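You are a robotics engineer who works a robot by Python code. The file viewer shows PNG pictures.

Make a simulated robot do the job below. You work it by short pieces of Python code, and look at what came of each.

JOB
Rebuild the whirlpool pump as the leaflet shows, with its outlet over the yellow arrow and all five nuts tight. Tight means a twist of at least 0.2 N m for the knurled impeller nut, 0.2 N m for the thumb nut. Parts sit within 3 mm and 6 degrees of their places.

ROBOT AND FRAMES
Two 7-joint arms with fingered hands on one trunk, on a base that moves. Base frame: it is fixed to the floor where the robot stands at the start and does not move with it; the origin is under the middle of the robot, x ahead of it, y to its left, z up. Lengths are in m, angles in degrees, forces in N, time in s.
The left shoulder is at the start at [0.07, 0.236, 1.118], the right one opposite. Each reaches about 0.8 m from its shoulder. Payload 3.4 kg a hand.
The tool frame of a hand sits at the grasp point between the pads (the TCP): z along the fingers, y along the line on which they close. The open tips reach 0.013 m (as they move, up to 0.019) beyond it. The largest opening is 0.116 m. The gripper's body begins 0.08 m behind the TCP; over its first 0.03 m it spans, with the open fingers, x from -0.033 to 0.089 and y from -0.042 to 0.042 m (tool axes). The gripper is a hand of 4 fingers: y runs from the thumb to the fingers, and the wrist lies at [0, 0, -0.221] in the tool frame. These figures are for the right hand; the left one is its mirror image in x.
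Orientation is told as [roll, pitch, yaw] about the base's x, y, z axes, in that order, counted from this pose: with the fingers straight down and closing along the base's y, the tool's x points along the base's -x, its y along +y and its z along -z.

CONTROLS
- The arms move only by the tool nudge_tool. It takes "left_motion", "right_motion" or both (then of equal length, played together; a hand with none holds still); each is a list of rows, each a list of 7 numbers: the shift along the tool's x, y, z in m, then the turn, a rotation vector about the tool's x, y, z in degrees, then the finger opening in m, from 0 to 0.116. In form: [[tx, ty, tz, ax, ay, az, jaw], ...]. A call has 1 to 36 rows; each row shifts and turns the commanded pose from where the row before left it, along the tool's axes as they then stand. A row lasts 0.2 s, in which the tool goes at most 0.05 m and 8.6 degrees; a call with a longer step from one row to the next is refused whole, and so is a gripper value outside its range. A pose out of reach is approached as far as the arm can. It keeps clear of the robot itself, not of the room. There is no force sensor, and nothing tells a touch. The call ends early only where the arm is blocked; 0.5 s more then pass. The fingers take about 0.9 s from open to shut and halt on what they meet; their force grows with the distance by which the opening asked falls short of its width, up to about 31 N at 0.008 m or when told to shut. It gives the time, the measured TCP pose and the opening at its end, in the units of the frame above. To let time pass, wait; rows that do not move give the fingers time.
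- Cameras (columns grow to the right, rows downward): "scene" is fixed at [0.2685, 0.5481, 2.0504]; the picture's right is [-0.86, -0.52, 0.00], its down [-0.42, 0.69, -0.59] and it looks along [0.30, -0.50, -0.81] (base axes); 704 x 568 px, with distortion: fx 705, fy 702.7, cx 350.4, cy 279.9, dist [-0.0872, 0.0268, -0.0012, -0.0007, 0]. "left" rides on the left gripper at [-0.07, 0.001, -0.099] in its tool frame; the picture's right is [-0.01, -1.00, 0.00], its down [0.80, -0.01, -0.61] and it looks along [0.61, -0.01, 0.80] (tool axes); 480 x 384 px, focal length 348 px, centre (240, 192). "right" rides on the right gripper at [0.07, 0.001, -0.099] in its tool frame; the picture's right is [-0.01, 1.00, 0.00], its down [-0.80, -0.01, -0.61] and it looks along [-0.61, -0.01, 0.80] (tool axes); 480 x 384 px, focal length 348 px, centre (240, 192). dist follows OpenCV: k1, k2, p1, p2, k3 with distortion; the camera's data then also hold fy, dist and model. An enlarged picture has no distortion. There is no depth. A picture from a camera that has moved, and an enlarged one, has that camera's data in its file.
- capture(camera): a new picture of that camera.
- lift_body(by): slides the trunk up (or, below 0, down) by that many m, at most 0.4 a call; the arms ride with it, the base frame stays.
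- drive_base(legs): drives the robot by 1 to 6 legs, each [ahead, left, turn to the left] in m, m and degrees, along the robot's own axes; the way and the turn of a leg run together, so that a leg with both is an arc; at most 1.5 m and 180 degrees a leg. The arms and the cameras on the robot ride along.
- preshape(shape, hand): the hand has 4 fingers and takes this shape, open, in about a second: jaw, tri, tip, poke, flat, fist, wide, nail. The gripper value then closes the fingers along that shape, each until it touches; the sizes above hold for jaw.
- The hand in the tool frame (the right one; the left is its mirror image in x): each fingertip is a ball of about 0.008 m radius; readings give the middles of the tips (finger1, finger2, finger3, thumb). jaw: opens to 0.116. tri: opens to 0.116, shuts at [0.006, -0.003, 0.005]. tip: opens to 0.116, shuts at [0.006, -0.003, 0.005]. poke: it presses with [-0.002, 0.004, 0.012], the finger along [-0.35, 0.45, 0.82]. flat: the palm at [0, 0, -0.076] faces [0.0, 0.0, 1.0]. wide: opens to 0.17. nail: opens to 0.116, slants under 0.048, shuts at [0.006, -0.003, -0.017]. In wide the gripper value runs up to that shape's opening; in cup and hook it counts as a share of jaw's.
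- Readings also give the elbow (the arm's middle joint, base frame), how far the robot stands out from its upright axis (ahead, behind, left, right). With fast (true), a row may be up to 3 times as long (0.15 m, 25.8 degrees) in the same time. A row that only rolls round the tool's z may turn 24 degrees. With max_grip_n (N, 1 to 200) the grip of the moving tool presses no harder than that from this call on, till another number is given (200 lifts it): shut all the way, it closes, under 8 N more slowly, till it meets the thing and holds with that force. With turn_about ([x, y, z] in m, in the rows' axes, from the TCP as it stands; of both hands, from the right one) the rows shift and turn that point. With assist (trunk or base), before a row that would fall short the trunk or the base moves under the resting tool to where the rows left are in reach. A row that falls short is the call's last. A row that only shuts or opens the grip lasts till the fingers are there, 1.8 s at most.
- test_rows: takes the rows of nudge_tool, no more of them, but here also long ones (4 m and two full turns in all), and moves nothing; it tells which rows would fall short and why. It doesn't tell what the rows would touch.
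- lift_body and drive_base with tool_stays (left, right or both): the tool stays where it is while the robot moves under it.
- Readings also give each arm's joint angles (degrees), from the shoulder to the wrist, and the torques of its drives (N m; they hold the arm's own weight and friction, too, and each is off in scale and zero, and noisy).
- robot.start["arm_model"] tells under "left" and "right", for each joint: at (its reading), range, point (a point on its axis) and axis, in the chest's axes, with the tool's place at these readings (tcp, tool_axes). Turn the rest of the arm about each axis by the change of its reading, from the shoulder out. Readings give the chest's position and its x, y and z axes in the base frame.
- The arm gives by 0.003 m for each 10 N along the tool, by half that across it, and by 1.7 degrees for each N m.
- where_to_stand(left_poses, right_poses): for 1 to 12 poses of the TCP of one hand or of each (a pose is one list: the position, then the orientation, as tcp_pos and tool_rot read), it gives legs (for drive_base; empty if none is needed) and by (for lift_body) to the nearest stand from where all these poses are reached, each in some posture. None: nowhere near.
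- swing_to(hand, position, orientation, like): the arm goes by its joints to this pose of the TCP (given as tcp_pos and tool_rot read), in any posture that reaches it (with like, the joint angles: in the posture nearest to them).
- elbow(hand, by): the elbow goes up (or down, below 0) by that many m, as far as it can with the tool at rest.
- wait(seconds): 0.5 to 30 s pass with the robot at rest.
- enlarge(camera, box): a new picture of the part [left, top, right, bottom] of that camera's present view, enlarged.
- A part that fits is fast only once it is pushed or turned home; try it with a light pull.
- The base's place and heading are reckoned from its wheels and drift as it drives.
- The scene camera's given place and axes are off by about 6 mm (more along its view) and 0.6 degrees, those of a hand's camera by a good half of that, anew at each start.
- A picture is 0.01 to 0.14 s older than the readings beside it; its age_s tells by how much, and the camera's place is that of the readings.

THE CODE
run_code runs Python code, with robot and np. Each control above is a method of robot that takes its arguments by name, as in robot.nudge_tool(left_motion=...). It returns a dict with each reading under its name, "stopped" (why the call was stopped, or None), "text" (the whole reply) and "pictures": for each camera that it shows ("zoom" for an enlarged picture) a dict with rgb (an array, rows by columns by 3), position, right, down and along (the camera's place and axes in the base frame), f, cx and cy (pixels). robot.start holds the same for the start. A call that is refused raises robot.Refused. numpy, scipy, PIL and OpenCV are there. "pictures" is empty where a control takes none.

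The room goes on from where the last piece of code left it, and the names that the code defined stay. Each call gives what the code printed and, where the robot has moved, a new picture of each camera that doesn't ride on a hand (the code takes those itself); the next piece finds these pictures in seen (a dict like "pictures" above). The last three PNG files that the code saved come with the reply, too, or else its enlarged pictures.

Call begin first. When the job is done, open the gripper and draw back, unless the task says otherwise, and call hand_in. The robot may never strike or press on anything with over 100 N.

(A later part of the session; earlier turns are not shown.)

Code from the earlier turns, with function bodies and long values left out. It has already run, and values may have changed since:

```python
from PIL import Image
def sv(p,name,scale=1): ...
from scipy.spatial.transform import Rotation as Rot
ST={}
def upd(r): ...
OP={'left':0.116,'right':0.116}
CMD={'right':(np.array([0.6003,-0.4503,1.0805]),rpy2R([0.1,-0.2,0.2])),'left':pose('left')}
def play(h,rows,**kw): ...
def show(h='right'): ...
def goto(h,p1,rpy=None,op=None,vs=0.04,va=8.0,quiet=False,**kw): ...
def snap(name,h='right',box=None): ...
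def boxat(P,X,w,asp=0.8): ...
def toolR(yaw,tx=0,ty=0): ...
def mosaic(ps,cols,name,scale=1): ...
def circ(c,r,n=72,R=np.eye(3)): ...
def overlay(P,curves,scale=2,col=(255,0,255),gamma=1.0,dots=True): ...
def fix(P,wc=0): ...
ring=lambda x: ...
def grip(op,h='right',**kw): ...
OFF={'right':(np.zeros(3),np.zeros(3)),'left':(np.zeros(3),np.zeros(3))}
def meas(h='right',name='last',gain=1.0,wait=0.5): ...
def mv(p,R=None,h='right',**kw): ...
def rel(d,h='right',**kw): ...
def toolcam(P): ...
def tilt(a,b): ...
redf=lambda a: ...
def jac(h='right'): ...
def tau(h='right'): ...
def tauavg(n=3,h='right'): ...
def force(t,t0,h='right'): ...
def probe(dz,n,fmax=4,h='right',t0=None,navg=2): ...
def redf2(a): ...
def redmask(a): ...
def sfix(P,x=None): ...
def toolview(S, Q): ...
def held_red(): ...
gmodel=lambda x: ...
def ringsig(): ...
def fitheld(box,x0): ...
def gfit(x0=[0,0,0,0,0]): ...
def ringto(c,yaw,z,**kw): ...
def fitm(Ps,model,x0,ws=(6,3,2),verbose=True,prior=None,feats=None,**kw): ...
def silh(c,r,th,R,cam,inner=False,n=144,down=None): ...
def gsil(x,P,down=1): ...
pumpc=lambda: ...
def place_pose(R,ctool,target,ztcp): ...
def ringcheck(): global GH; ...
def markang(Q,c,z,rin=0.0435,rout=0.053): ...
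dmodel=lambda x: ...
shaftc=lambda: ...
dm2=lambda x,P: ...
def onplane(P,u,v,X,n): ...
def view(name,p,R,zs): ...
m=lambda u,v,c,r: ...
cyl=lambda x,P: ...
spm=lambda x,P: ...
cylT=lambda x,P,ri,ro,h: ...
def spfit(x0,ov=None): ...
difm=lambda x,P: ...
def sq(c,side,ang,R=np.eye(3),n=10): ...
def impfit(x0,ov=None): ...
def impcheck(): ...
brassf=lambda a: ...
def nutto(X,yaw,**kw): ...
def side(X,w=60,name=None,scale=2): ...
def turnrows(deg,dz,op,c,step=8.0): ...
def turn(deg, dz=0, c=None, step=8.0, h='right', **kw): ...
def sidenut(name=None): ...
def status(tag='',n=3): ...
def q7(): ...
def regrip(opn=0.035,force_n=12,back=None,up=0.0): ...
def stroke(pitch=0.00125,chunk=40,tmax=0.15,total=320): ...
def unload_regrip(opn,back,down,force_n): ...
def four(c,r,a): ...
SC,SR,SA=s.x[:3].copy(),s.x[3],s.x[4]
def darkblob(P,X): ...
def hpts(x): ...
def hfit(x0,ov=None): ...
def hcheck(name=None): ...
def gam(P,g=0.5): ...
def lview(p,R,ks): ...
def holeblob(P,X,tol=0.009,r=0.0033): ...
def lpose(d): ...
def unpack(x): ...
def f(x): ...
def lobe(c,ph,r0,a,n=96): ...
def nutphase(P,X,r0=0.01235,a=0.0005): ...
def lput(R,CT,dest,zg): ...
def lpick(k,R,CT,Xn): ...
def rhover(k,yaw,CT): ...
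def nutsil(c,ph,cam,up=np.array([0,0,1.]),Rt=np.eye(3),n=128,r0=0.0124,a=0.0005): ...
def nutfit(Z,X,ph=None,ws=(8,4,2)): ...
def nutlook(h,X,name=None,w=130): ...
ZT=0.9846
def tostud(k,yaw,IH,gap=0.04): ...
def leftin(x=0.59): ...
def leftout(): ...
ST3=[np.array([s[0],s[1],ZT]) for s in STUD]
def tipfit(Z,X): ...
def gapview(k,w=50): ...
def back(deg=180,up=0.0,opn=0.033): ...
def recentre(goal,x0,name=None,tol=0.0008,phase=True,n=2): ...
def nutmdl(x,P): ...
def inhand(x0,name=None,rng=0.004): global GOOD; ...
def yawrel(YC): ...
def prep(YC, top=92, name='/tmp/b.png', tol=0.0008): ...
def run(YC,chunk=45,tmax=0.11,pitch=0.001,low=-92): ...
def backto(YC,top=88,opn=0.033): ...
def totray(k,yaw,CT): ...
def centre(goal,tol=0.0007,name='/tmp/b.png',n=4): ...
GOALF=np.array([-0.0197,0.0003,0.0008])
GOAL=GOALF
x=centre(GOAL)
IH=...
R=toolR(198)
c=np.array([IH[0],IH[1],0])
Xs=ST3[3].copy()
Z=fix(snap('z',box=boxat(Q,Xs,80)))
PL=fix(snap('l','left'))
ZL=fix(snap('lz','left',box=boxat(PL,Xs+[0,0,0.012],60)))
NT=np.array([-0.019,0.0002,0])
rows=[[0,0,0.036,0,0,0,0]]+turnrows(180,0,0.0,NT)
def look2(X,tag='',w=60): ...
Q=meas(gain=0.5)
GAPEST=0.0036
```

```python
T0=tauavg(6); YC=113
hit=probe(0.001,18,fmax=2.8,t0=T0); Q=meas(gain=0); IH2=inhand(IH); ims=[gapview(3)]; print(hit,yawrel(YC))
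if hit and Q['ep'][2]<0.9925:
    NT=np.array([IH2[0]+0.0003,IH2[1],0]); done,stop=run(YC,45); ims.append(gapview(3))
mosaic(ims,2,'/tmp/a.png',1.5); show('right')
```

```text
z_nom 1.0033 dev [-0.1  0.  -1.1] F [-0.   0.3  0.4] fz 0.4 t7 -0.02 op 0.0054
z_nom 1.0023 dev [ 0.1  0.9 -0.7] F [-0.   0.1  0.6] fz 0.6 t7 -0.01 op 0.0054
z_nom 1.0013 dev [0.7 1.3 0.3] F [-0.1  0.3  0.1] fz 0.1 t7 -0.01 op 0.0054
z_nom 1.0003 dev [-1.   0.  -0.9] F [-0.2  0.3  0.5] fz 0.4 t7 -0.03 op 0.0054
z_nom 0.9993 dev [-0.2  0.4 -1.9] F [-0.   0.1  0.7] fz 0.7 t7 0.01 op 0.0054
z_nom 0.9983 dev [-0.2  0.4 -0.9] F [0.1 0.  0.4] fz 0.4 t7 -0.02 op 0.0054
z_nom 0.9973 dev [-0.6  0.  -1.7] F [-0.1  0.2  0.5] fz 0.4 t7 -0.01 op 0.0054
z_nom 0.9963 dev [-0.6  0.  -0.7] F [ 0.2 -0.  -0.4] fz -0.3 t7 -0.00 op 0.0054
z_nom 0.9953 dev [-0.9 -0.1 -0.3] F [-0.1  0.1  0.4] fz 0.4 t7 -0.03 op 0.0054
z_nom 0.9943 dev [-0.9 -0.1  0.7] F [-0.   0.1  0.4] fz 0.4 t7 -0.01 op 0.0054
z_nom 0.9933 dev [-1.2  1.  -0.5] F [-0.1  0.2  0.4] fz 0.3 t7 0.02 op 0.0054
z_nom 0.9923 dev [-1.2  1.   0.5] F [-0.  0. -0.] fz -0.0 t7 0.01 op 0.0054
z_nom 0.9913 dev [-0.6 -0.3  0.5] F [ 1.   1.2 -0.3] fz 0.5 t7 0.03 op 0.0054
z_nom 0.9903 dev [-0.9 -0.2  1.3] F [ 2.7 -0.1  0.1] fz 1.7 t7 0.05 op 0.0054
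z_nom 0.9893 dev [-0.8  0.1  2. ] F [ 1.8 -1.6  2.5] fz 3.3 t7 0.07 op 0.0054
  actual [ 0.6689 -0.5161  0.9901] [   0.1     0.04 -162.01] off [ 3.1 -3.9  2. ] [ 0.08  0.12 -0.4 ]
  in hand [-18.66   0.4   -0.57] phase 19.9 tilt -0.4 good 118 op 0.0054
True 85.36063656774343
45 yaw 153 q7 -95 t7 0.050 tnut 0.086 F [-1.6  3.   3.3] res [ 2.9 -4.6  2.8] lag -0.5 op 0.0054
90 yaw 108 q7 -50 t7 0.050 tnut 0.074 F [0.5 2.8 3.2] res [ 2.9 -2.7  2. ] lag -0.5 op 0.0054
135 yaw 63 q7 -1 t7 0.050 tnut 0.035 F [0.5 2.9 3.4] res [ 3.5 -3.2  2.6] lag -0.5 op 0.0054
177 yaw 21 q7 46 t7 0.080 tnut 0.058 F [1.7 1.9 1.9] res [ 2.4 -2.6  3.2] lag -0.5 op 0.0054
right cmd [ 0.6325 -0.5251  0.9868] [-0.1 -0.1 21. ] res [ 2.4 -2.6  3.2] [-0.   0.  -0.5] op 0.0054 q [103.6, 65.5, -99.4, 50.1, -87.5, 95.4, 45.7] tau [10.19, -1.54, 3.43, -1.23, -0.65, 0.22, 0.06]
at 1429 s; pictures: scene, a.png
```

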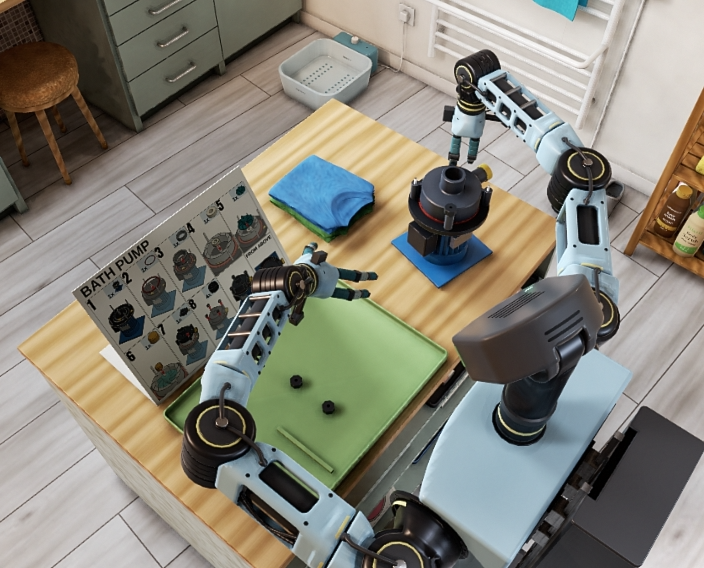

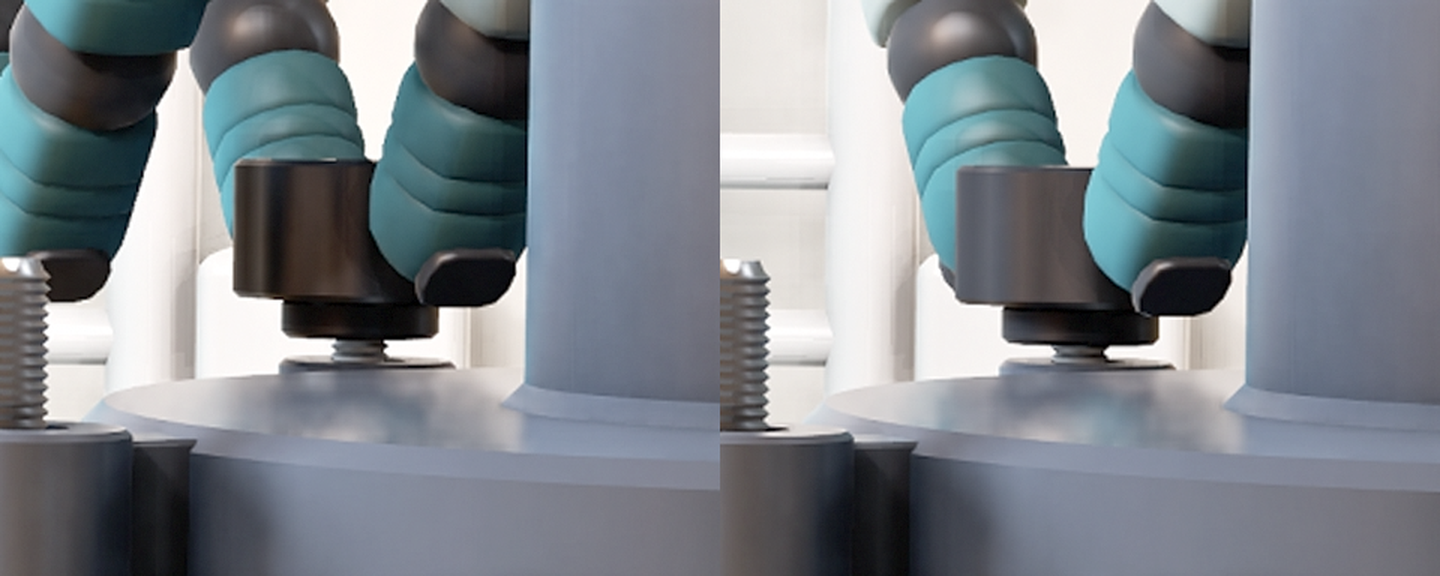

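```python
def rundown(k,YC,n,tmax=0.11,chunk=45,force_n=14):
    ims=[]; stop=False
    for s in range(n):
        backto(YC); x=prep(YC)
        if x is None: break
        global T0
        T0=tauavg(3); OP['right']=0.0; play('right',[[0,0,0,0,0,0,0.0]],max_grip_n=force_n); done,stop=run(YC,chunk,tmax=tmax); ims.append(gapview(k))
        if stop: break
    if ims: mosaic(ims,3,'/tmp/a.png',1.2)
    print(ST['right_elbow'],ST['right_joint angles']); return stop
GOALF=np.array([-0.0192,0.0002,0.0003]); GOAL=GOALF; NT=np.array([-0.0187,0.0002,0])
rel([0,0,0.0012],quiet=True)
rundown(3,YC,5)
```

```text
in hand [-19.42  -1.19  -0.9 ] phase 15.7 tilt -0.4 good 133 op 0.0323
  in hand [-19.87   0.46   0.43] phase 22.8 tilt -0.3 good 128 op 0.0323
45 yaw 118 q7 -60 t7 0.050 tnut 0.033 F [-1.  -0.1 -2. ] res [ 3.5 -4.6  1.8] lag -0.3 op 0.0047
90 yaw 73 q7 -11 t7 0.080 tnut 0.044 F [-1.8  0.6 -1.4] res [ 3.3 -6.1  1.5] lag -0.4 op 0.0046
135 yaw 28 q7 39 t7 0.020 tnut 0.051 F [-1.5 -2.6 -1.3] res [ 3.  -5.4  0.1] lag -0.4 op 0.0046
142 yaw 21 q7 46 t7 0.025 tnut 0.044 F [-3.5 -2.4 -1.2] res [ 1.8 -3.3  2.2] lag -0.3 op 0.0046
  in hand [-21.37  -0.1    0.72] phase 17.4 tilt -0.5 good 131 op 0.0333
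  in hand [-20.24   0.06   0.91] phase 22.8 tilt -0.5 good 132 op 0.0331
  in hand [-20.22  -0.49   0.74] phase 22.9 tilt -0.4 good 130 op 0.0331
  in hand [-19.22   0.16  -0.37] phase 23.0 tilt -0.4 good 126 op 0.0331
45 yaw 116 q7 -57 t7 0.045 tnut 0.051 F [-0.4  1.4 -2.6] res [ 6.5 -3.7  2.7] lag -0.5 op 0.0061
90 yaw 71 q7 -9 t7 0.055 tnut 0.075 F [ 1.9  2.  -1.7] res [ 5.8 -3.9  2. ] lag -0.6 op 0.0062
135 yaw 26 q7 41 t7 0.060 tnut 0.037 F [ 2.   2.3 -0. ] res [ 4.3 -3.9  2.8] lag -0.7 op 0.0062
140 yaw 21 q7 47 t7 0.035 tnut 0.046 F [3.2 0.6 0. ] res [ 6.5 -4.1  2.4] lag -0.7 op 0.0062
  in hand [-19.71  -0.11  -0.34] phase 17.4 tilt -0.1 good 129 op 0.034
  in hand [-18.66   0.13   0.09] phase 22.9 tilt -0.2 good 121 op 0.034
45 yaw 116 q7 -57 t7 0.040 tnut 0.015 F [-3.1  3.2 -3.1] res [ 5.8 -4.7  2.2] lag -0.7 op 0.0044
90 yaw 71 q7 -9 t7 0.060 tnut 0.029 F [-1.   2.2 -2.6] res [ 6.1 -4.9  1.7] lag -0.5 op 0.0038
135 yaw 26 q7 41 t7 0.020 tnut 0.035 F [ 3.5  0.8 -1.9] res [ 5.5 -4.6  2.4] lag -0.8 op 0.0038
140 yaw 21 q7 46 t7 0.065 tnut 0.038 F [ 1.7  2.2 -2.3] res [ 7.1 -4.6  2.5] lag -0.4 op 0.0038
  in hand [-19.93  -0.78   0.92] phase 16.9 tilt -0.4 good 127 op 0.0327
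  in hand [-19.37  -0.6    0.99] phase 22.8 tilt -0.2 good 131 op 0.0327
45 yaw 117 q7 -58 t7 0.090 tnut 0.049 F [-2.  -0.9 -0.3] res [ 6.7 -4.7  2.9] lag -0.6 op 0.005
90 yaw 72 q7 -10 t7 0.045 tnut 0.025 F [-1.   0.3  0.4] res [ 6.  -4.6  2.6] lag -0.4 op 0.005
135 yaw 27 q7 40 t7 0.045 tnut 0.019 F [-1.7  0.7  0.4] res [ 7.5 -5.1  2.2] lag -0.3 op 0.005
141 yaw 21 q7 46 t7 0.050 tnut 0.023 F [-2.8  0.5  0.5] res [ 8.6 -4.6  2.4] lag -0.5 op 0.005
  in hand [-19.57  -1.47   0.23] phase 16.6 tilt -0.2 good 125 op 0.0315
  in hand [-19.73   1.39   0.96] phase 23.7 tilt -0.1 good 129 op 0.0315
  in hand [-19.32   1.34   1.06] phase 23.0 tilt -0.3 good 137 op 0.0315
  in hand [-19.09   0.09  -0.2 ] phase 23.1 tilt -0.4 good 133 op 0.0315
45 yaw 117 q7 -58 t7 0.080 tnut 0.042 F [-3.7  2.8 -2.1] res [ 9.9 -5.1  4. ] lag -0.7 op 0.0077
90 yaw 72 q7 -10 t7 0.070 tnut 0.036 F [-1.1  2.3  0.4] res [ 9.2 -4.4  4.2] lag -0.7 op 0.0076
135 yaw 27 q7 39 t7 0.100 tnut 0.052 F [ 0.1  2.9 -1.2] res [ 8.3 -4.6  3.5] lag -0.7 op 0.0076
141 yaw 21 q7 46 t7 0.070 tnut 0.025 F [ 0.2  2.6 -0.2] res [ 9.4 -4.9  3.6] lag -0.6 op 0.0076
[0.3681, -0.3813, 1.1713] [87.2, 65.7, -75.4, 50.4, -98.3, 98.3, 45.5]
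at 1533 s; pictures: scene, b.png, a.png
```

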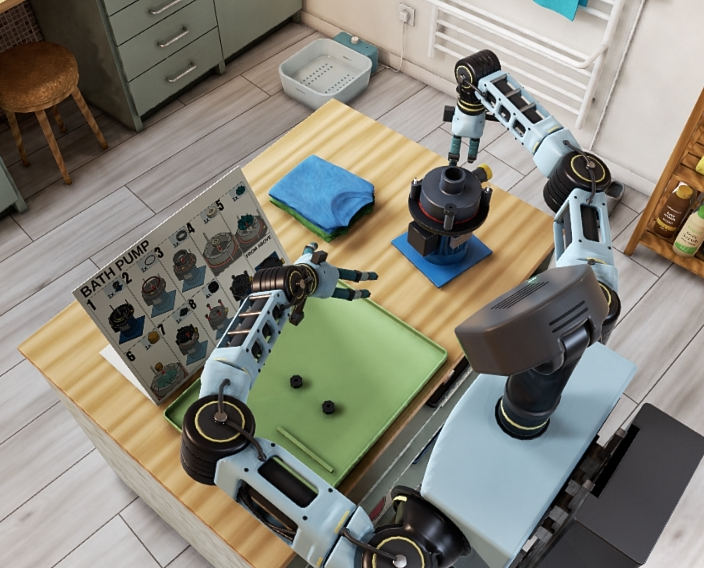

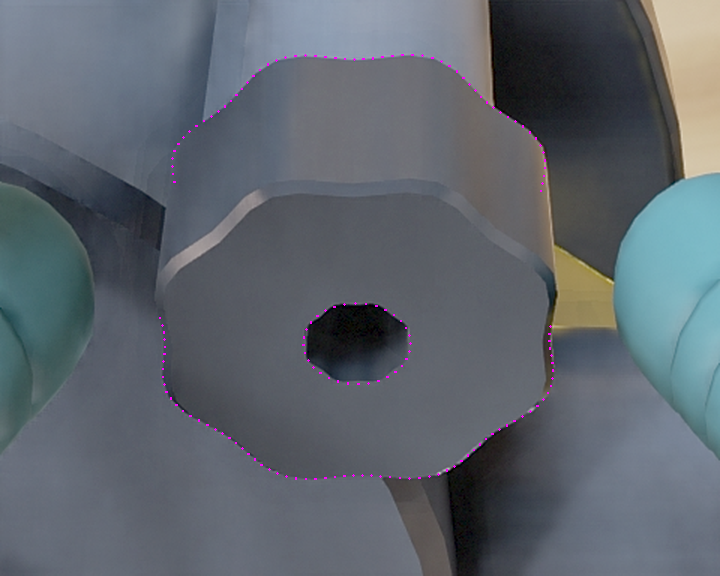

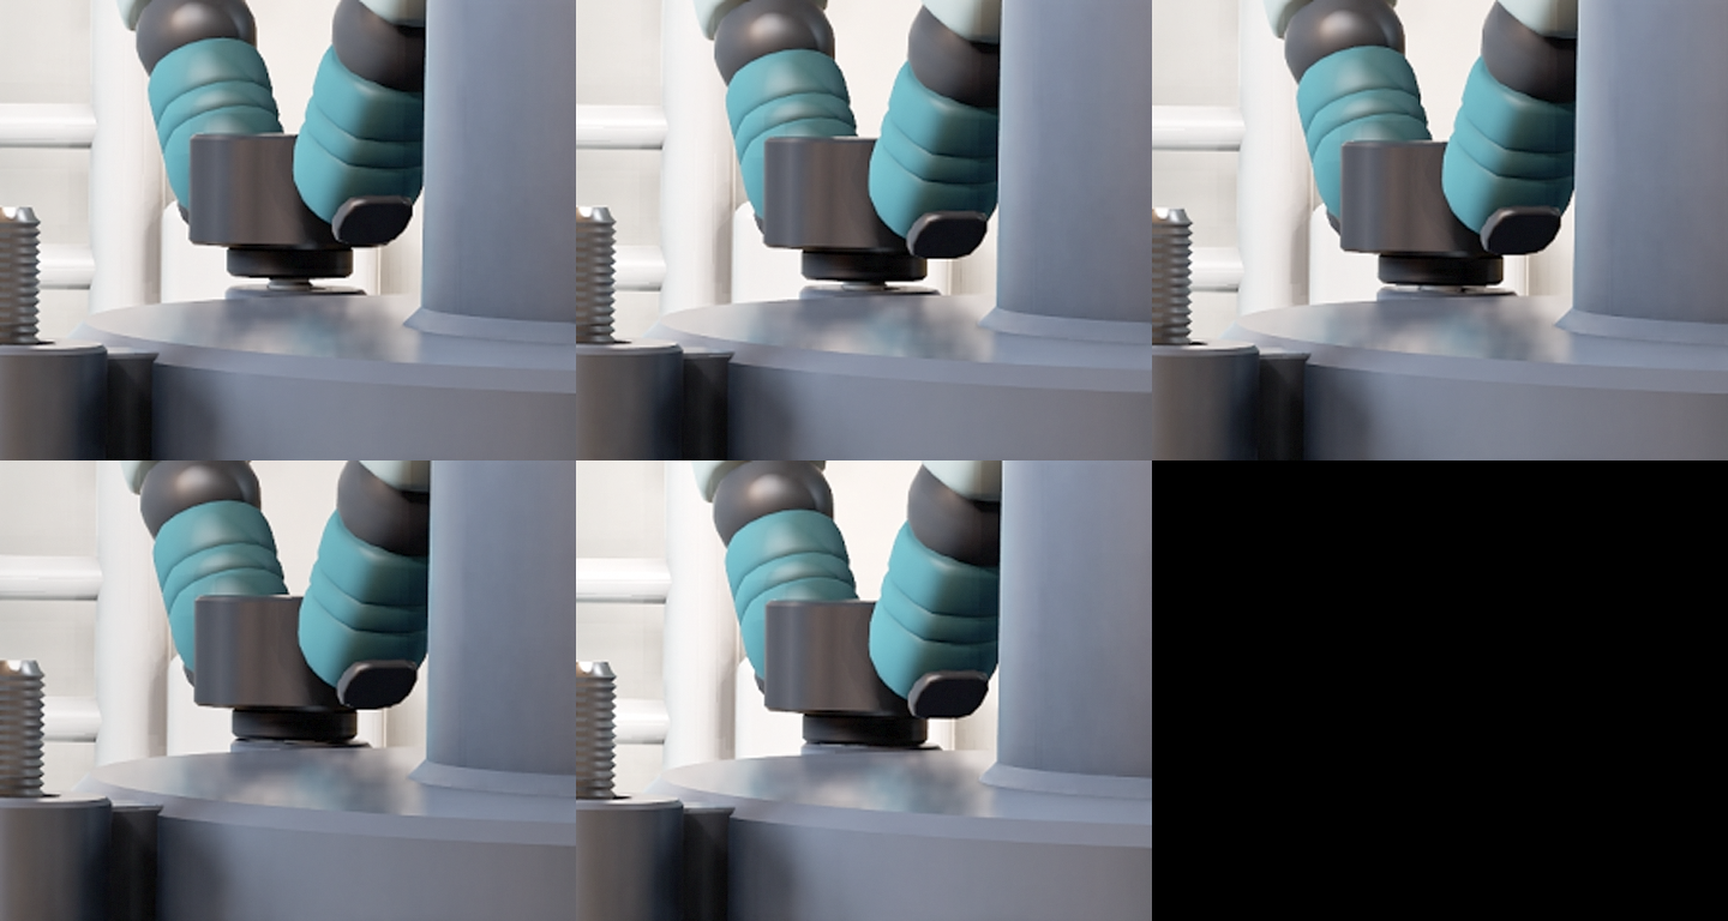

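```python
rundown(3,YC,4,tmax=0.125,chunk=24,force_n=18)
```

```text
in hand [-19.61  -1.04   0.55] phase 16.8 tilt -0.3 good 126 op 0.034
  in hand [-20.27  -0.9    1.55] phase 23.1 tilt -0.2 good 137 op 0.034
  in hand [-19.47   0.04   0.14] phase 23.0 tilt -0.3 good 131 op 0.034
24 yaw 138 q7 -78 t7 0.040 tnut 0.065 F [1.  0.9 0.3] res [10.  -6.3  4.4] lag -0.6 op 0.0064
48 yaw 114 q7 -54 t7 0.010 tnut 0.033 F [ 1.8 -0.9  2.1] res [10.6 -6.5  3.7] lag -0.9 op 0.0064
72 yaw 90 q7 -28 t7 0.010 tnut 0.065 F [ 2.9 -1.5  2.5] res [10.7 -5.9  4.3] lag -0.9 op 0.0064
96 yaw 66 q7 -2 t7 -0.015 tnut 0.049 F [ 3.2 -1.2  1.3] res [10.3 -6.   4.4] lag -0.9 op 0.0064
120 yaw 42 q7 24 t7 0.005 tnut 0.061 F [ 2.5 -1.7  1. ] res [10.7 -7.   4.1] lag -0.6 op 0.0064
141 yaw 21 q7 47 t7 0.010 tnut 0.069 F [ 3.6 -2.   0.1] res [11.2 -5.9  5. ] lag -0.9 op 0.0064
  in hand [-20.49   1.11  -1.23] phase 18.0 tilt -0.7 good 127 op 0.0314
  in hand [-19.14  -0.67   0.61] phase 22.5 tilt -0.6 good 133 op 0.0314
  in hand [-19.14  -0.49   0.62] phase 22.4 tilt -0.7 good 135 op 0.0314
24 yaw 137 q7 -77 t7 0.070 tnut 0.038 F [-2.2 -0.3 -0.2] res [11.1 -6.8  3.3] lag -0.6 op 0.0069
48 yaw 113 q7 -53 t7 0.095 tnut 0.054 F [-1.7 -1.5  0.4] res [10.9 -5.6  3. ] lag -0.7 op 0.0069
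72 yaw 89 q7 -27 t7 0.020 tnut 0.068 F [ 2.5 -2.6 -1. ] res [10.6 -4.4  4.1] lag -0.7 op 0.0068
96 yaw 65 q7 -1 t7 -0.005 tnut 0.048 F [ 2.5 -1.4  0.4] res [10.8 -5.2  3.5] lag -0.8 op 0.0068
120 yaw 41 q7 25 t7 0.015 tnut 0.041 F [ 1.5 -0.6 -1.9] res [11.4 -6.2  5.1] lag -0.7 op 0.0068
140 yaw 21 q7 47 t7 -0.010 tnut 0.054 F [ 2.9 -2.6  0.5] res [12.1 -5.6  4.1] lag -0.9 op 0.0069
  in hand [-20.27   0.51   1.28] phase 16.3 tilt -0.1 good 130 op 0.0328
  in hand [-19.44   0.07  -0.71] phase 23.5 tilt -0.2 good 134 op 0.0328
  in hand [-19.84   0.08  -0.19] phase 23.6 tilt -0.2 good 135 op 0.0328
24 yaw 138 q7 -78 t7 0.000 tnut 0.010 F [-0.3  1.  -1.3] res [12.2 -6.4  3.7] lag -0.5 op 0.0042
48 yaw 114 q7 -54 t7 0.035 tnut 0.036 F [ 0.8 -1.7 -1.5] res [10.9 -5.1  3.4] lag -0.5 op 0.0042
72 yaw 90 q7 -29 t7 0.075 tnut 0.036 F [-2.1 -0.8 -0.9] res [11.6 -5.8  3.9] lag -0.7 op 0.0043
96 yaw 66 q7 -3 t7 0.000 tnut 0.005 F [-0.7 -2.3 -0.4] res [11.2 -6.3  4.3] lag -0.8 op 0.0043
120 yaw 42 q7 23 t7 0.005 tnut 0.028 F [-0.4 -2.1 -0.6] res [11.2 -6.1  3.7] lag -0.7 op 0.0043
141 yaw 21 q7 46 t7 -0.010 tnut 0.029 F [ 1.1 -1.8 -1.4] res [11.3 -4.7  3.3] lag -0.8 op 0.0042
  in hand [-20.13   0.61   0.88] phase 17.4 tilt -0.3 good 126 op 0.0339
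  in hand [-19.01   0.01   1.19] phase 22.6 tilt -0.3 good 131 op 0.0339
  in hand [-19.08   0.05   1.1 ] phase 22.3 tilt -0.4 good 129 op 0.0339
24 yaw 137 q7 -78 t7 0.090 tnut 0.044 F [-2.  -1.5  0.1] res [12.  -5.4  5.3] lag -0.8 op 0.0063
48 yaw 113 q7 -53 t7 0.075 tnut 0.048 F [-0.9 -1.6  1.3] res [11.  -4.4  5.5] lag -0.8 op 0.0063
72 yaw 89 q7 -29 t7 0.045 tnut 0.076 F [ 1.6 -0.7  1.3] res [11.4 -4.4  5.4] lag -0.5 op 0.0063
96 yaw 65 q7 -2 t7 0.000 tnut 0.082 F [ 3.8 -2.2  1. ] res [12.7 -4.4  5.7] lag -1.2 op 0.0063
120 yaw 41 q7 24 t7 0.050 tnut 0.104 F [ 2.5 -1.6  1.2] res [12.9 -4.6  6.9] lag -0.8 op 0.0065
140 yaw 21 q7 47 t7 0.035 tnut 0.096 F [ 4.6 -1.7  1.6] res [12.5 -3.7  5.5] lag -0.8 op 0.0065
[0.3663, -0.3799, 1.1626] [81.5, 65.8, -66.0, 52.6, -102.9, 100.1, 46.6]
at 1639 s; pictures: scene, b.png, a.png
```

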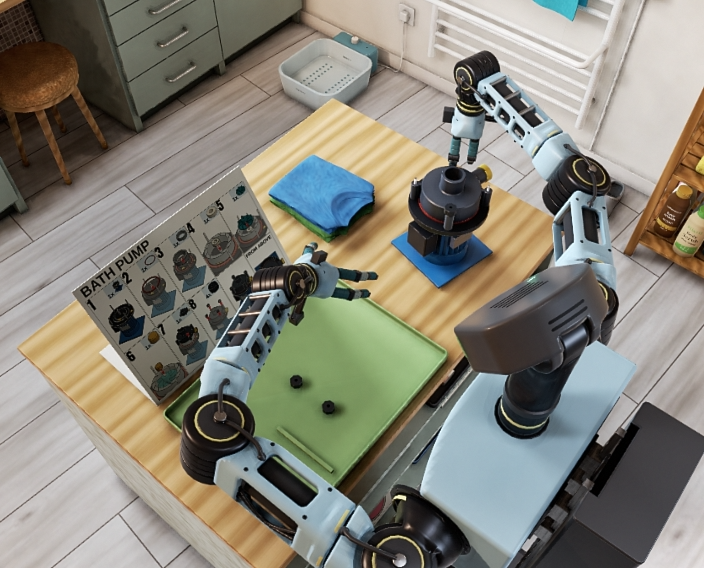

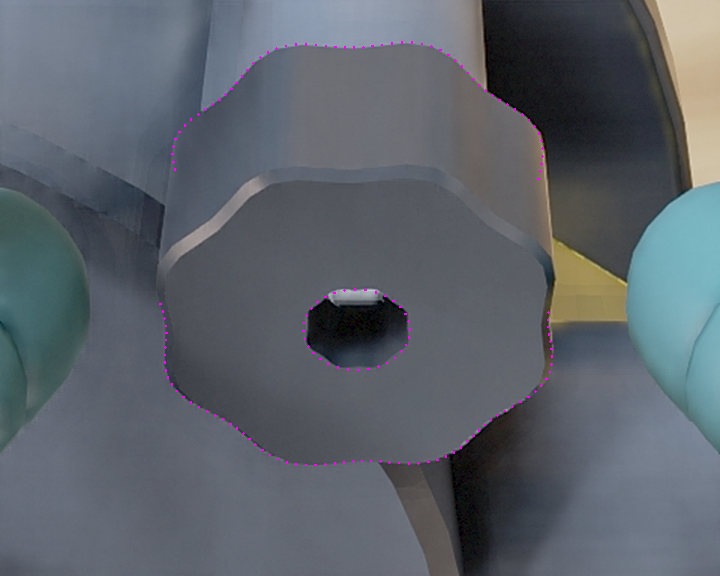

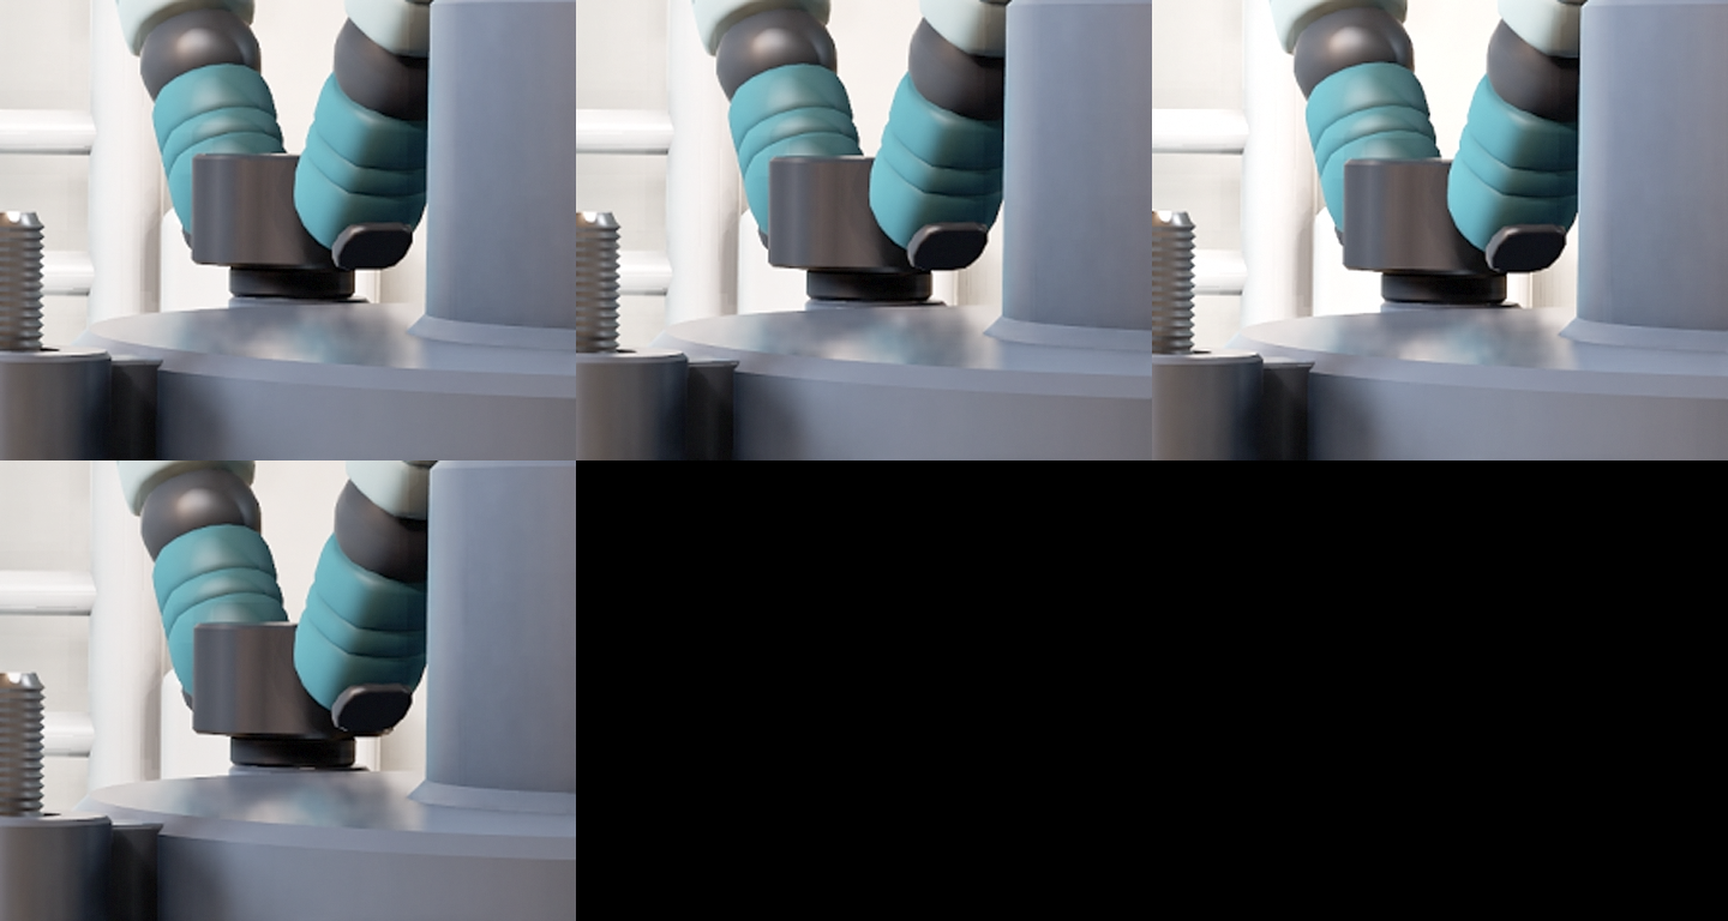

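```python
grip(0.034); rel([0,0,0.015],vs=0.008,quiet=True); rel([0,0,0.06],vs=0.03,quiet=True); Q=meas()
ZL=side([SC[0],SC[1],0.955],210,'/tmp/c.png',2)
leftout()
upd(robot.elbow(hand='right',by=0.04)); show('right')
CT=np.array([0.019,0,0]); GOALN=np.array([0.0187,0.0002,0.0]); GOAL=GOALN
Xn=totray(3,126,CT)
if Xn is not None:
    x=centre(GOAL); meas(gain=0.5)
```

```text
op 0.0331 tips [[0.0193, 0.0249, 0.0049], [-0.0183, 0.0263, 0.0051], [-0.0185, -0.0246, 0.0039], [0.0196, -0.0255, 0.0058]]
  actual [ 0.6333 -0.5267  1.0617] [-0.17 -0.   20.29] off [10.5 -3.6  4.8] [-0.11  0.11 -0.71]
left cmd [0.56 0.33 1.08] [-0. 30. 88.] res [ 1.9  2.3 -2.5] [-0.5  0.   0.4] op 0.1147 q [120.1, 100.5, -90.4, 133.7, -51.2, 92.3, 48.6] tau [3.5, -4.2, 4.43, -2.1, 0.18, -0.33, 0.02]
right cmd [ 0.6227 -0.5231  1.057 ] [-0.1 -0.1 21. ] res [ 9.9 -2.6  5.1] [-0.   0.1 -0.8] op 0.0334 q [117.7, 59.3, -110.1, 41.9, -83.9, 102.7, 42.5] tau [11.48, -5.5, 3.22, -0.66, -0.01, -0.1, -0.04]
right cmd [ 0.6195 -0.0764  0.9652] [ -0.2  -0.  126.7] res [17.  -0.6  4.9] [-0.3  0.1 -0.9] op 0.0372 q [109.5, 43.0, -103.7, 110.5, -76.8, 85.0, 21.4] tau [12.03, -0.97, 5.71, -1.53, -0.04, -0.01, 0.0]
elbow [0.4467, -0.3164, 1.2115]
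  actual [0.7113 0.0406 0.8603] [ -0.09  -0.07 125.85] off [22.  -2.9  5.1] [-0.01  0.07 -0.86]
  actual [0.6992 0.0375 0.8144] [ -0.05  -0.13 125.85] off [21.5 -5.3  4.5] [ 0.12  0.11 -1.02]
  nut [0.7118 0.0242 0.785 ] in tool [18.2 -2.4 29.4] phase 13.2 score 66
elbow [0.5266, -0.1975, 1.1376] q [90.1, 13.0, -110.3, 81.7, -86.9, 69.7, 24.3]
  actual [0.6983 0.0406 0.7975] [  0.07   0.36 126.26] off [20.4 -4.8  4.8] [-0.07  0.01 -0.86]
  in hand [17.27 -0.5   2.52] phase 22.7 tilt -0.1 good 140 op 0.0372
  in hand [18.2  -0.04  0.55] phase 22.7 tilt -0.1 good 148 op 0.0372
  actual [0.7005 0.0405 0.7834] [  0.22  -0.13 126.24] off [20.7 -5.   5. ] [-0.08  0.14 -0.74]
at 1662 s; pictures: scene, c.png, a.png, b.png
```

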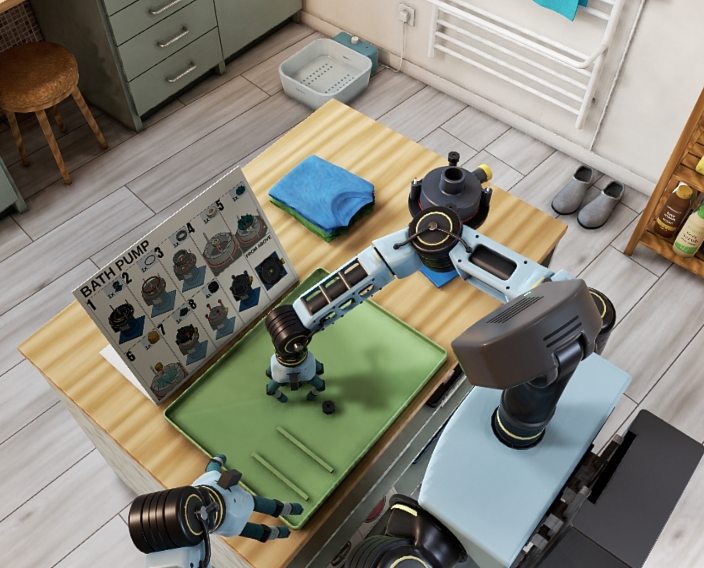

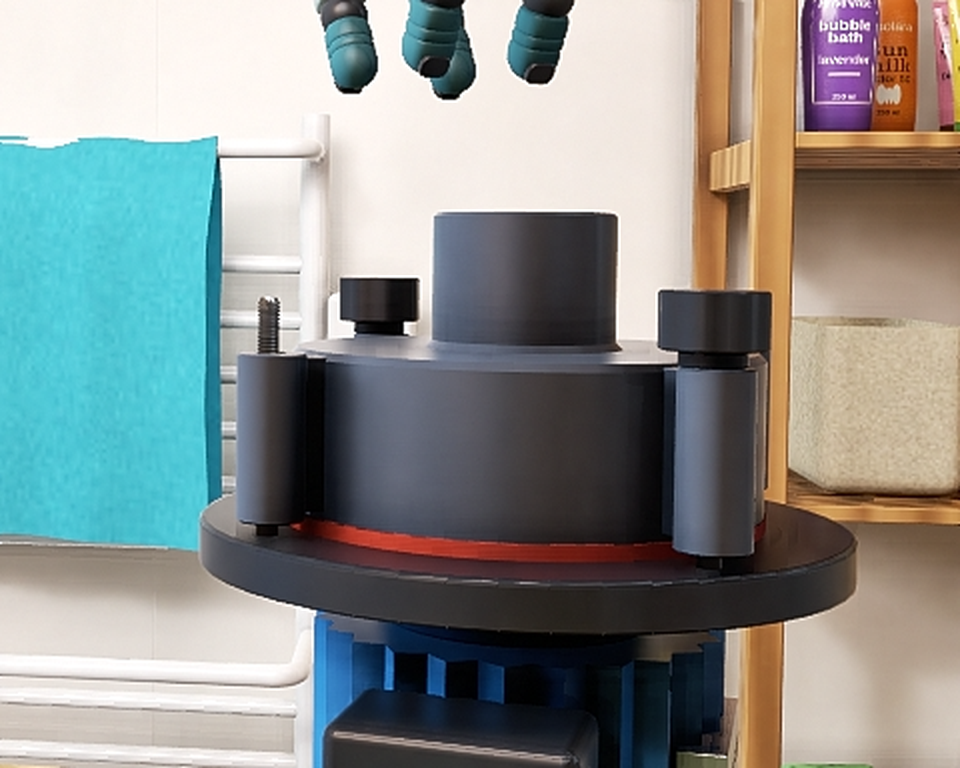

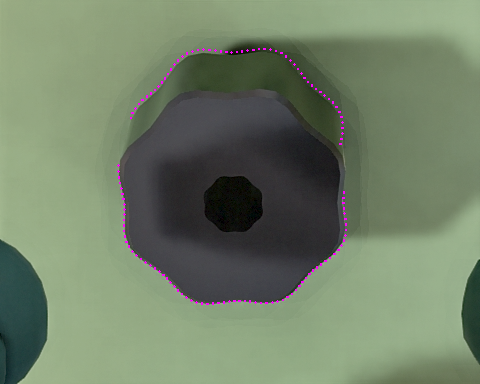

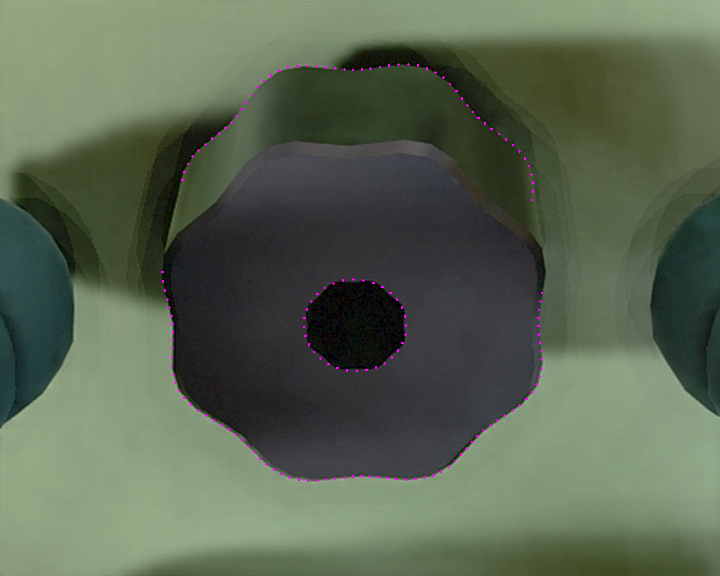

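```python
def resync(h='right'):
    CMD[h]=(CMD[h][0]+OFF[h][0],Rot.from_rotvec(OFF[h][1]).as_matrix()@CMD[h][1]); OFF[h]=(np.zeros(3),np.zeros(3))
resync()
grip(0.0,max_grip_n=12); rel([0,0,0.008],vs=0.008,quiet=True); rel([0,0,0.04],vs=0.015,quiet=True)
IH=inhand(np.r_[GOAL,0],'/tmp/a.png')
if GOOD>55:
    tostud(0,20,IH); leftin(0.70)
    Q=meas(); IH=inhand(IH); X=ST3[0]
    Z=fix(snap('z',box=boxat(Q,X,160))); sv({'rgb':overlay(Z,[circ(X,0.002,16),circ(X-[0,0,0.014],0.009,40)],2,gamma=0.7)},'/tmp/b.png',1)
    PL=fix(snap('l','left')); ZL=fix(snap('lz','left',box=boxat(PL,X+[0,0,0.025],90))); Nw=Q['ep']+Q['eR']@IH[:3]
    sv({'rgb':overlay(ZL,[circ(X,0.002,16),circ(Nw-[0,0,0.018],0.008,40)],2)[::-1,::-1]},'/tmp/c.png',1); print('nut-stud',((Nw-X)*1e3).round(1))
```

```text
op 0.0161 tips [[0.0186, 0.0217, 0.0053], [-0.0193, 0.0102, 0.004], [-0.0191, -0.0091, 0.005], [0.0188, -0.0191, 0.0052]]
  in hand [18.91  1.96 -0.77] phase 22.2 tilt -0.0 good 117 op 0.0136
  actual [ 0.7075 -0.4172  1.0591] [-0.14 -0.14 19.98] off [-2.2 -0.9 -0.7] [-0.06 -0.14 -0.02]
right cmd [ 0.7125 -0.4152  1.0425] [ 0.1  0.1 20. ] res [-2.2  0.9 -0.2] [-0.2 -0.4 -0.1] op 0.0136 q [113.7, 51.3, -109.3, 52.7, -78.2, 98.2, 61.8] tau [13.34, -2.75, 4.16, -0.99, -0.05, 0.02, 0.02]
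elbow [0.4129, -0.3442, 1.2152]
left cmd [ 0.7   -0.13   0.985] [-0. 50. 88.] res [ 0.6  1.  -2.3] [ 0.1  0.3 -0. ] op 0.1147 q [97.0, 10.2, -102.4, 79.5, -58.5, 33.7, 60.5] tau [12.84, 0.67, 6.03, -1.23, -0.01, -0.64, 0.04]
  actual [ 0.7102 -0.4166  1.0417] [ 0.51 -0.05 19.96] off [-2.3 -1.4 -0.9] [ 0.43 -0.01 -0.06]
  in hand [19.32  1.76 -0.6 ] phase 22.7 tilt 0.2 good 109 op 0.0136
nut-stud [-0.4 -0.8 57.7]
at 1678 s; pictures: scene, a.png, b.png, c.png
```

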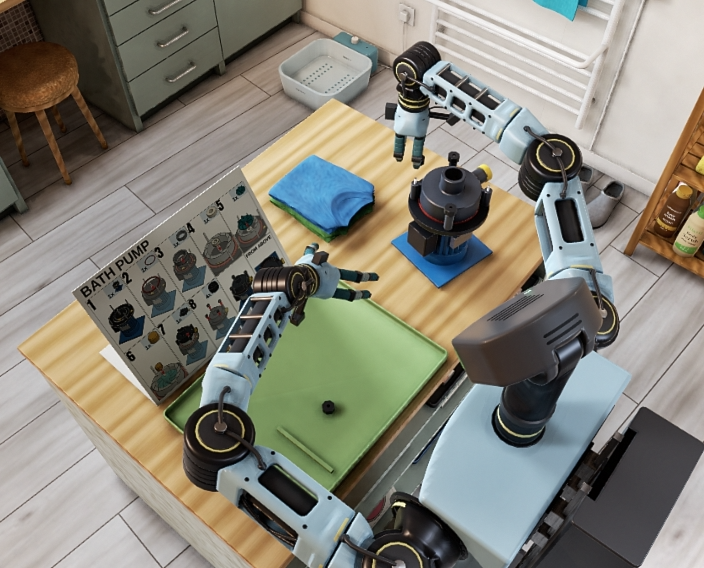

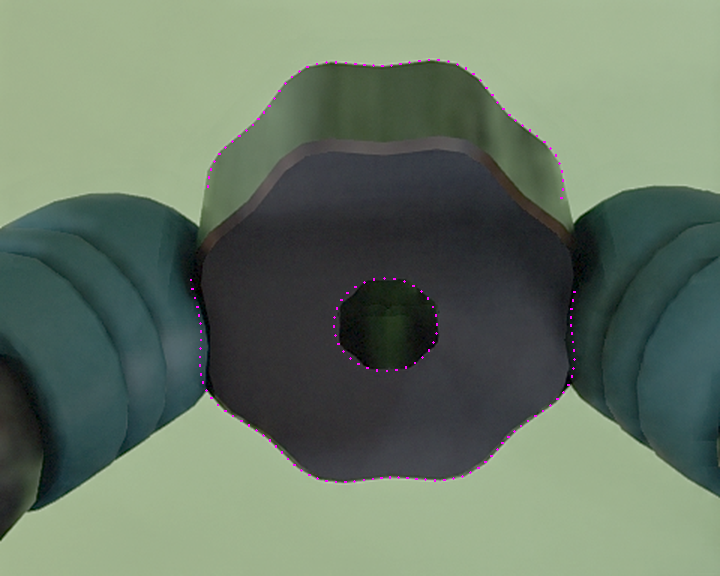

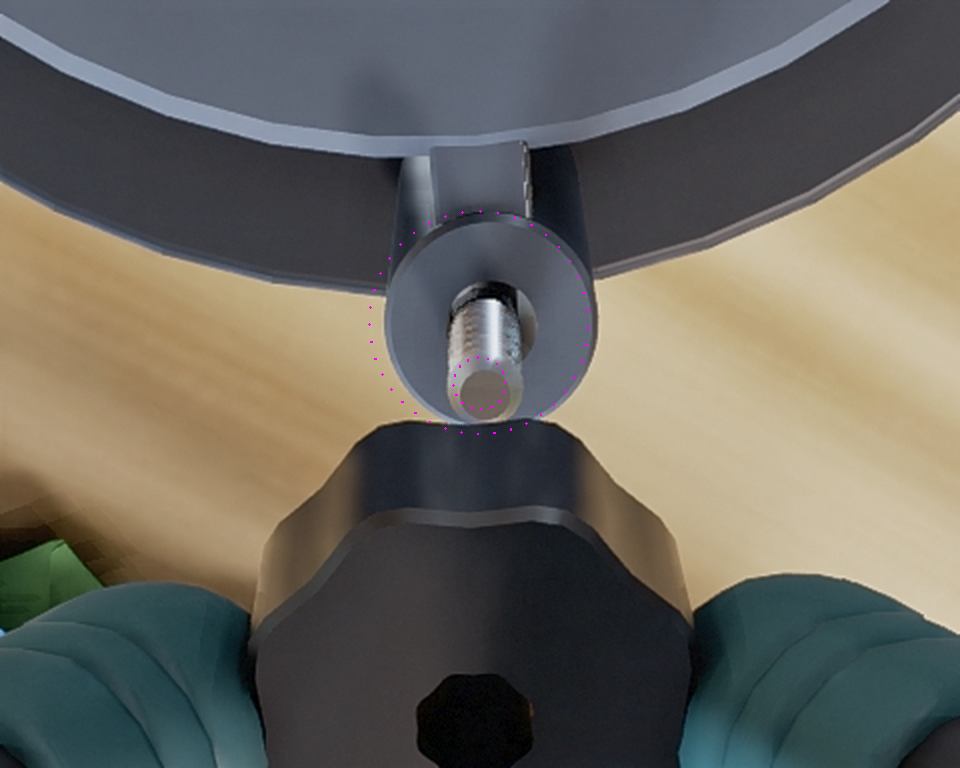

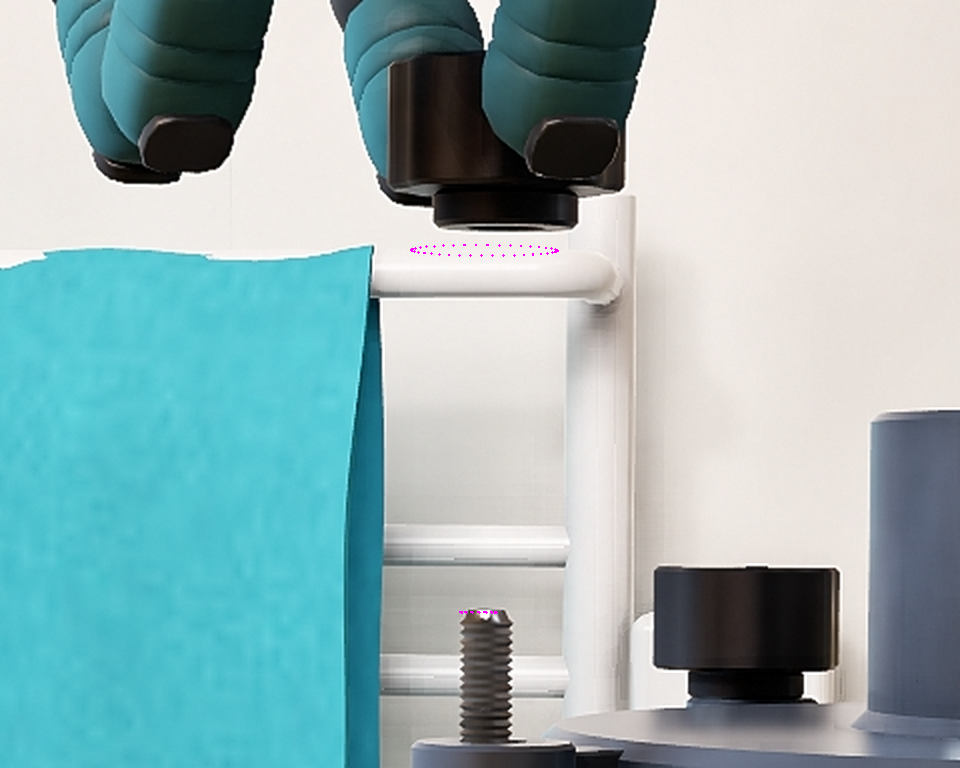

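```python
goto('right',CMD['right'][0]+[0.0019,0.0012,-0.0383],Rot.from_rotvec(-0.6*OFF['right'][1]).as_matrix()@toolR(20),vs=0.008); Q=meas(gain=0.5); print('nut-stud',((Q['ep']+Q['eR']@IH[:3]-ST3[0])*1e3).round(1)); GAPEST=0.003; look2(ST3[0])
```

```text
right cmd [ 0.7144 -0.414   1.0042] [-0.2  0.1 20. ] res [-1.4  0.9  0.4] [ 0.2 -0.1 -0.1] op 0.0136 q [110.1, 53.3, -109.4, 56.7, -78.5, 93.7, 63.7] tau [13.25, -2.57, 4.7, -1.14, -0.08, 0.08, 0.03]
  actual [ 0.7129 -0.4138  1.0043] [-0.02 -0.07 19.89] off [-1.9 -0.6 -0.4] [ 0.35 -0.05 -0.1 ]
nut-stud [ 2.2  2.  20.3]
at 1681 s; pictures: scene, a.png
```

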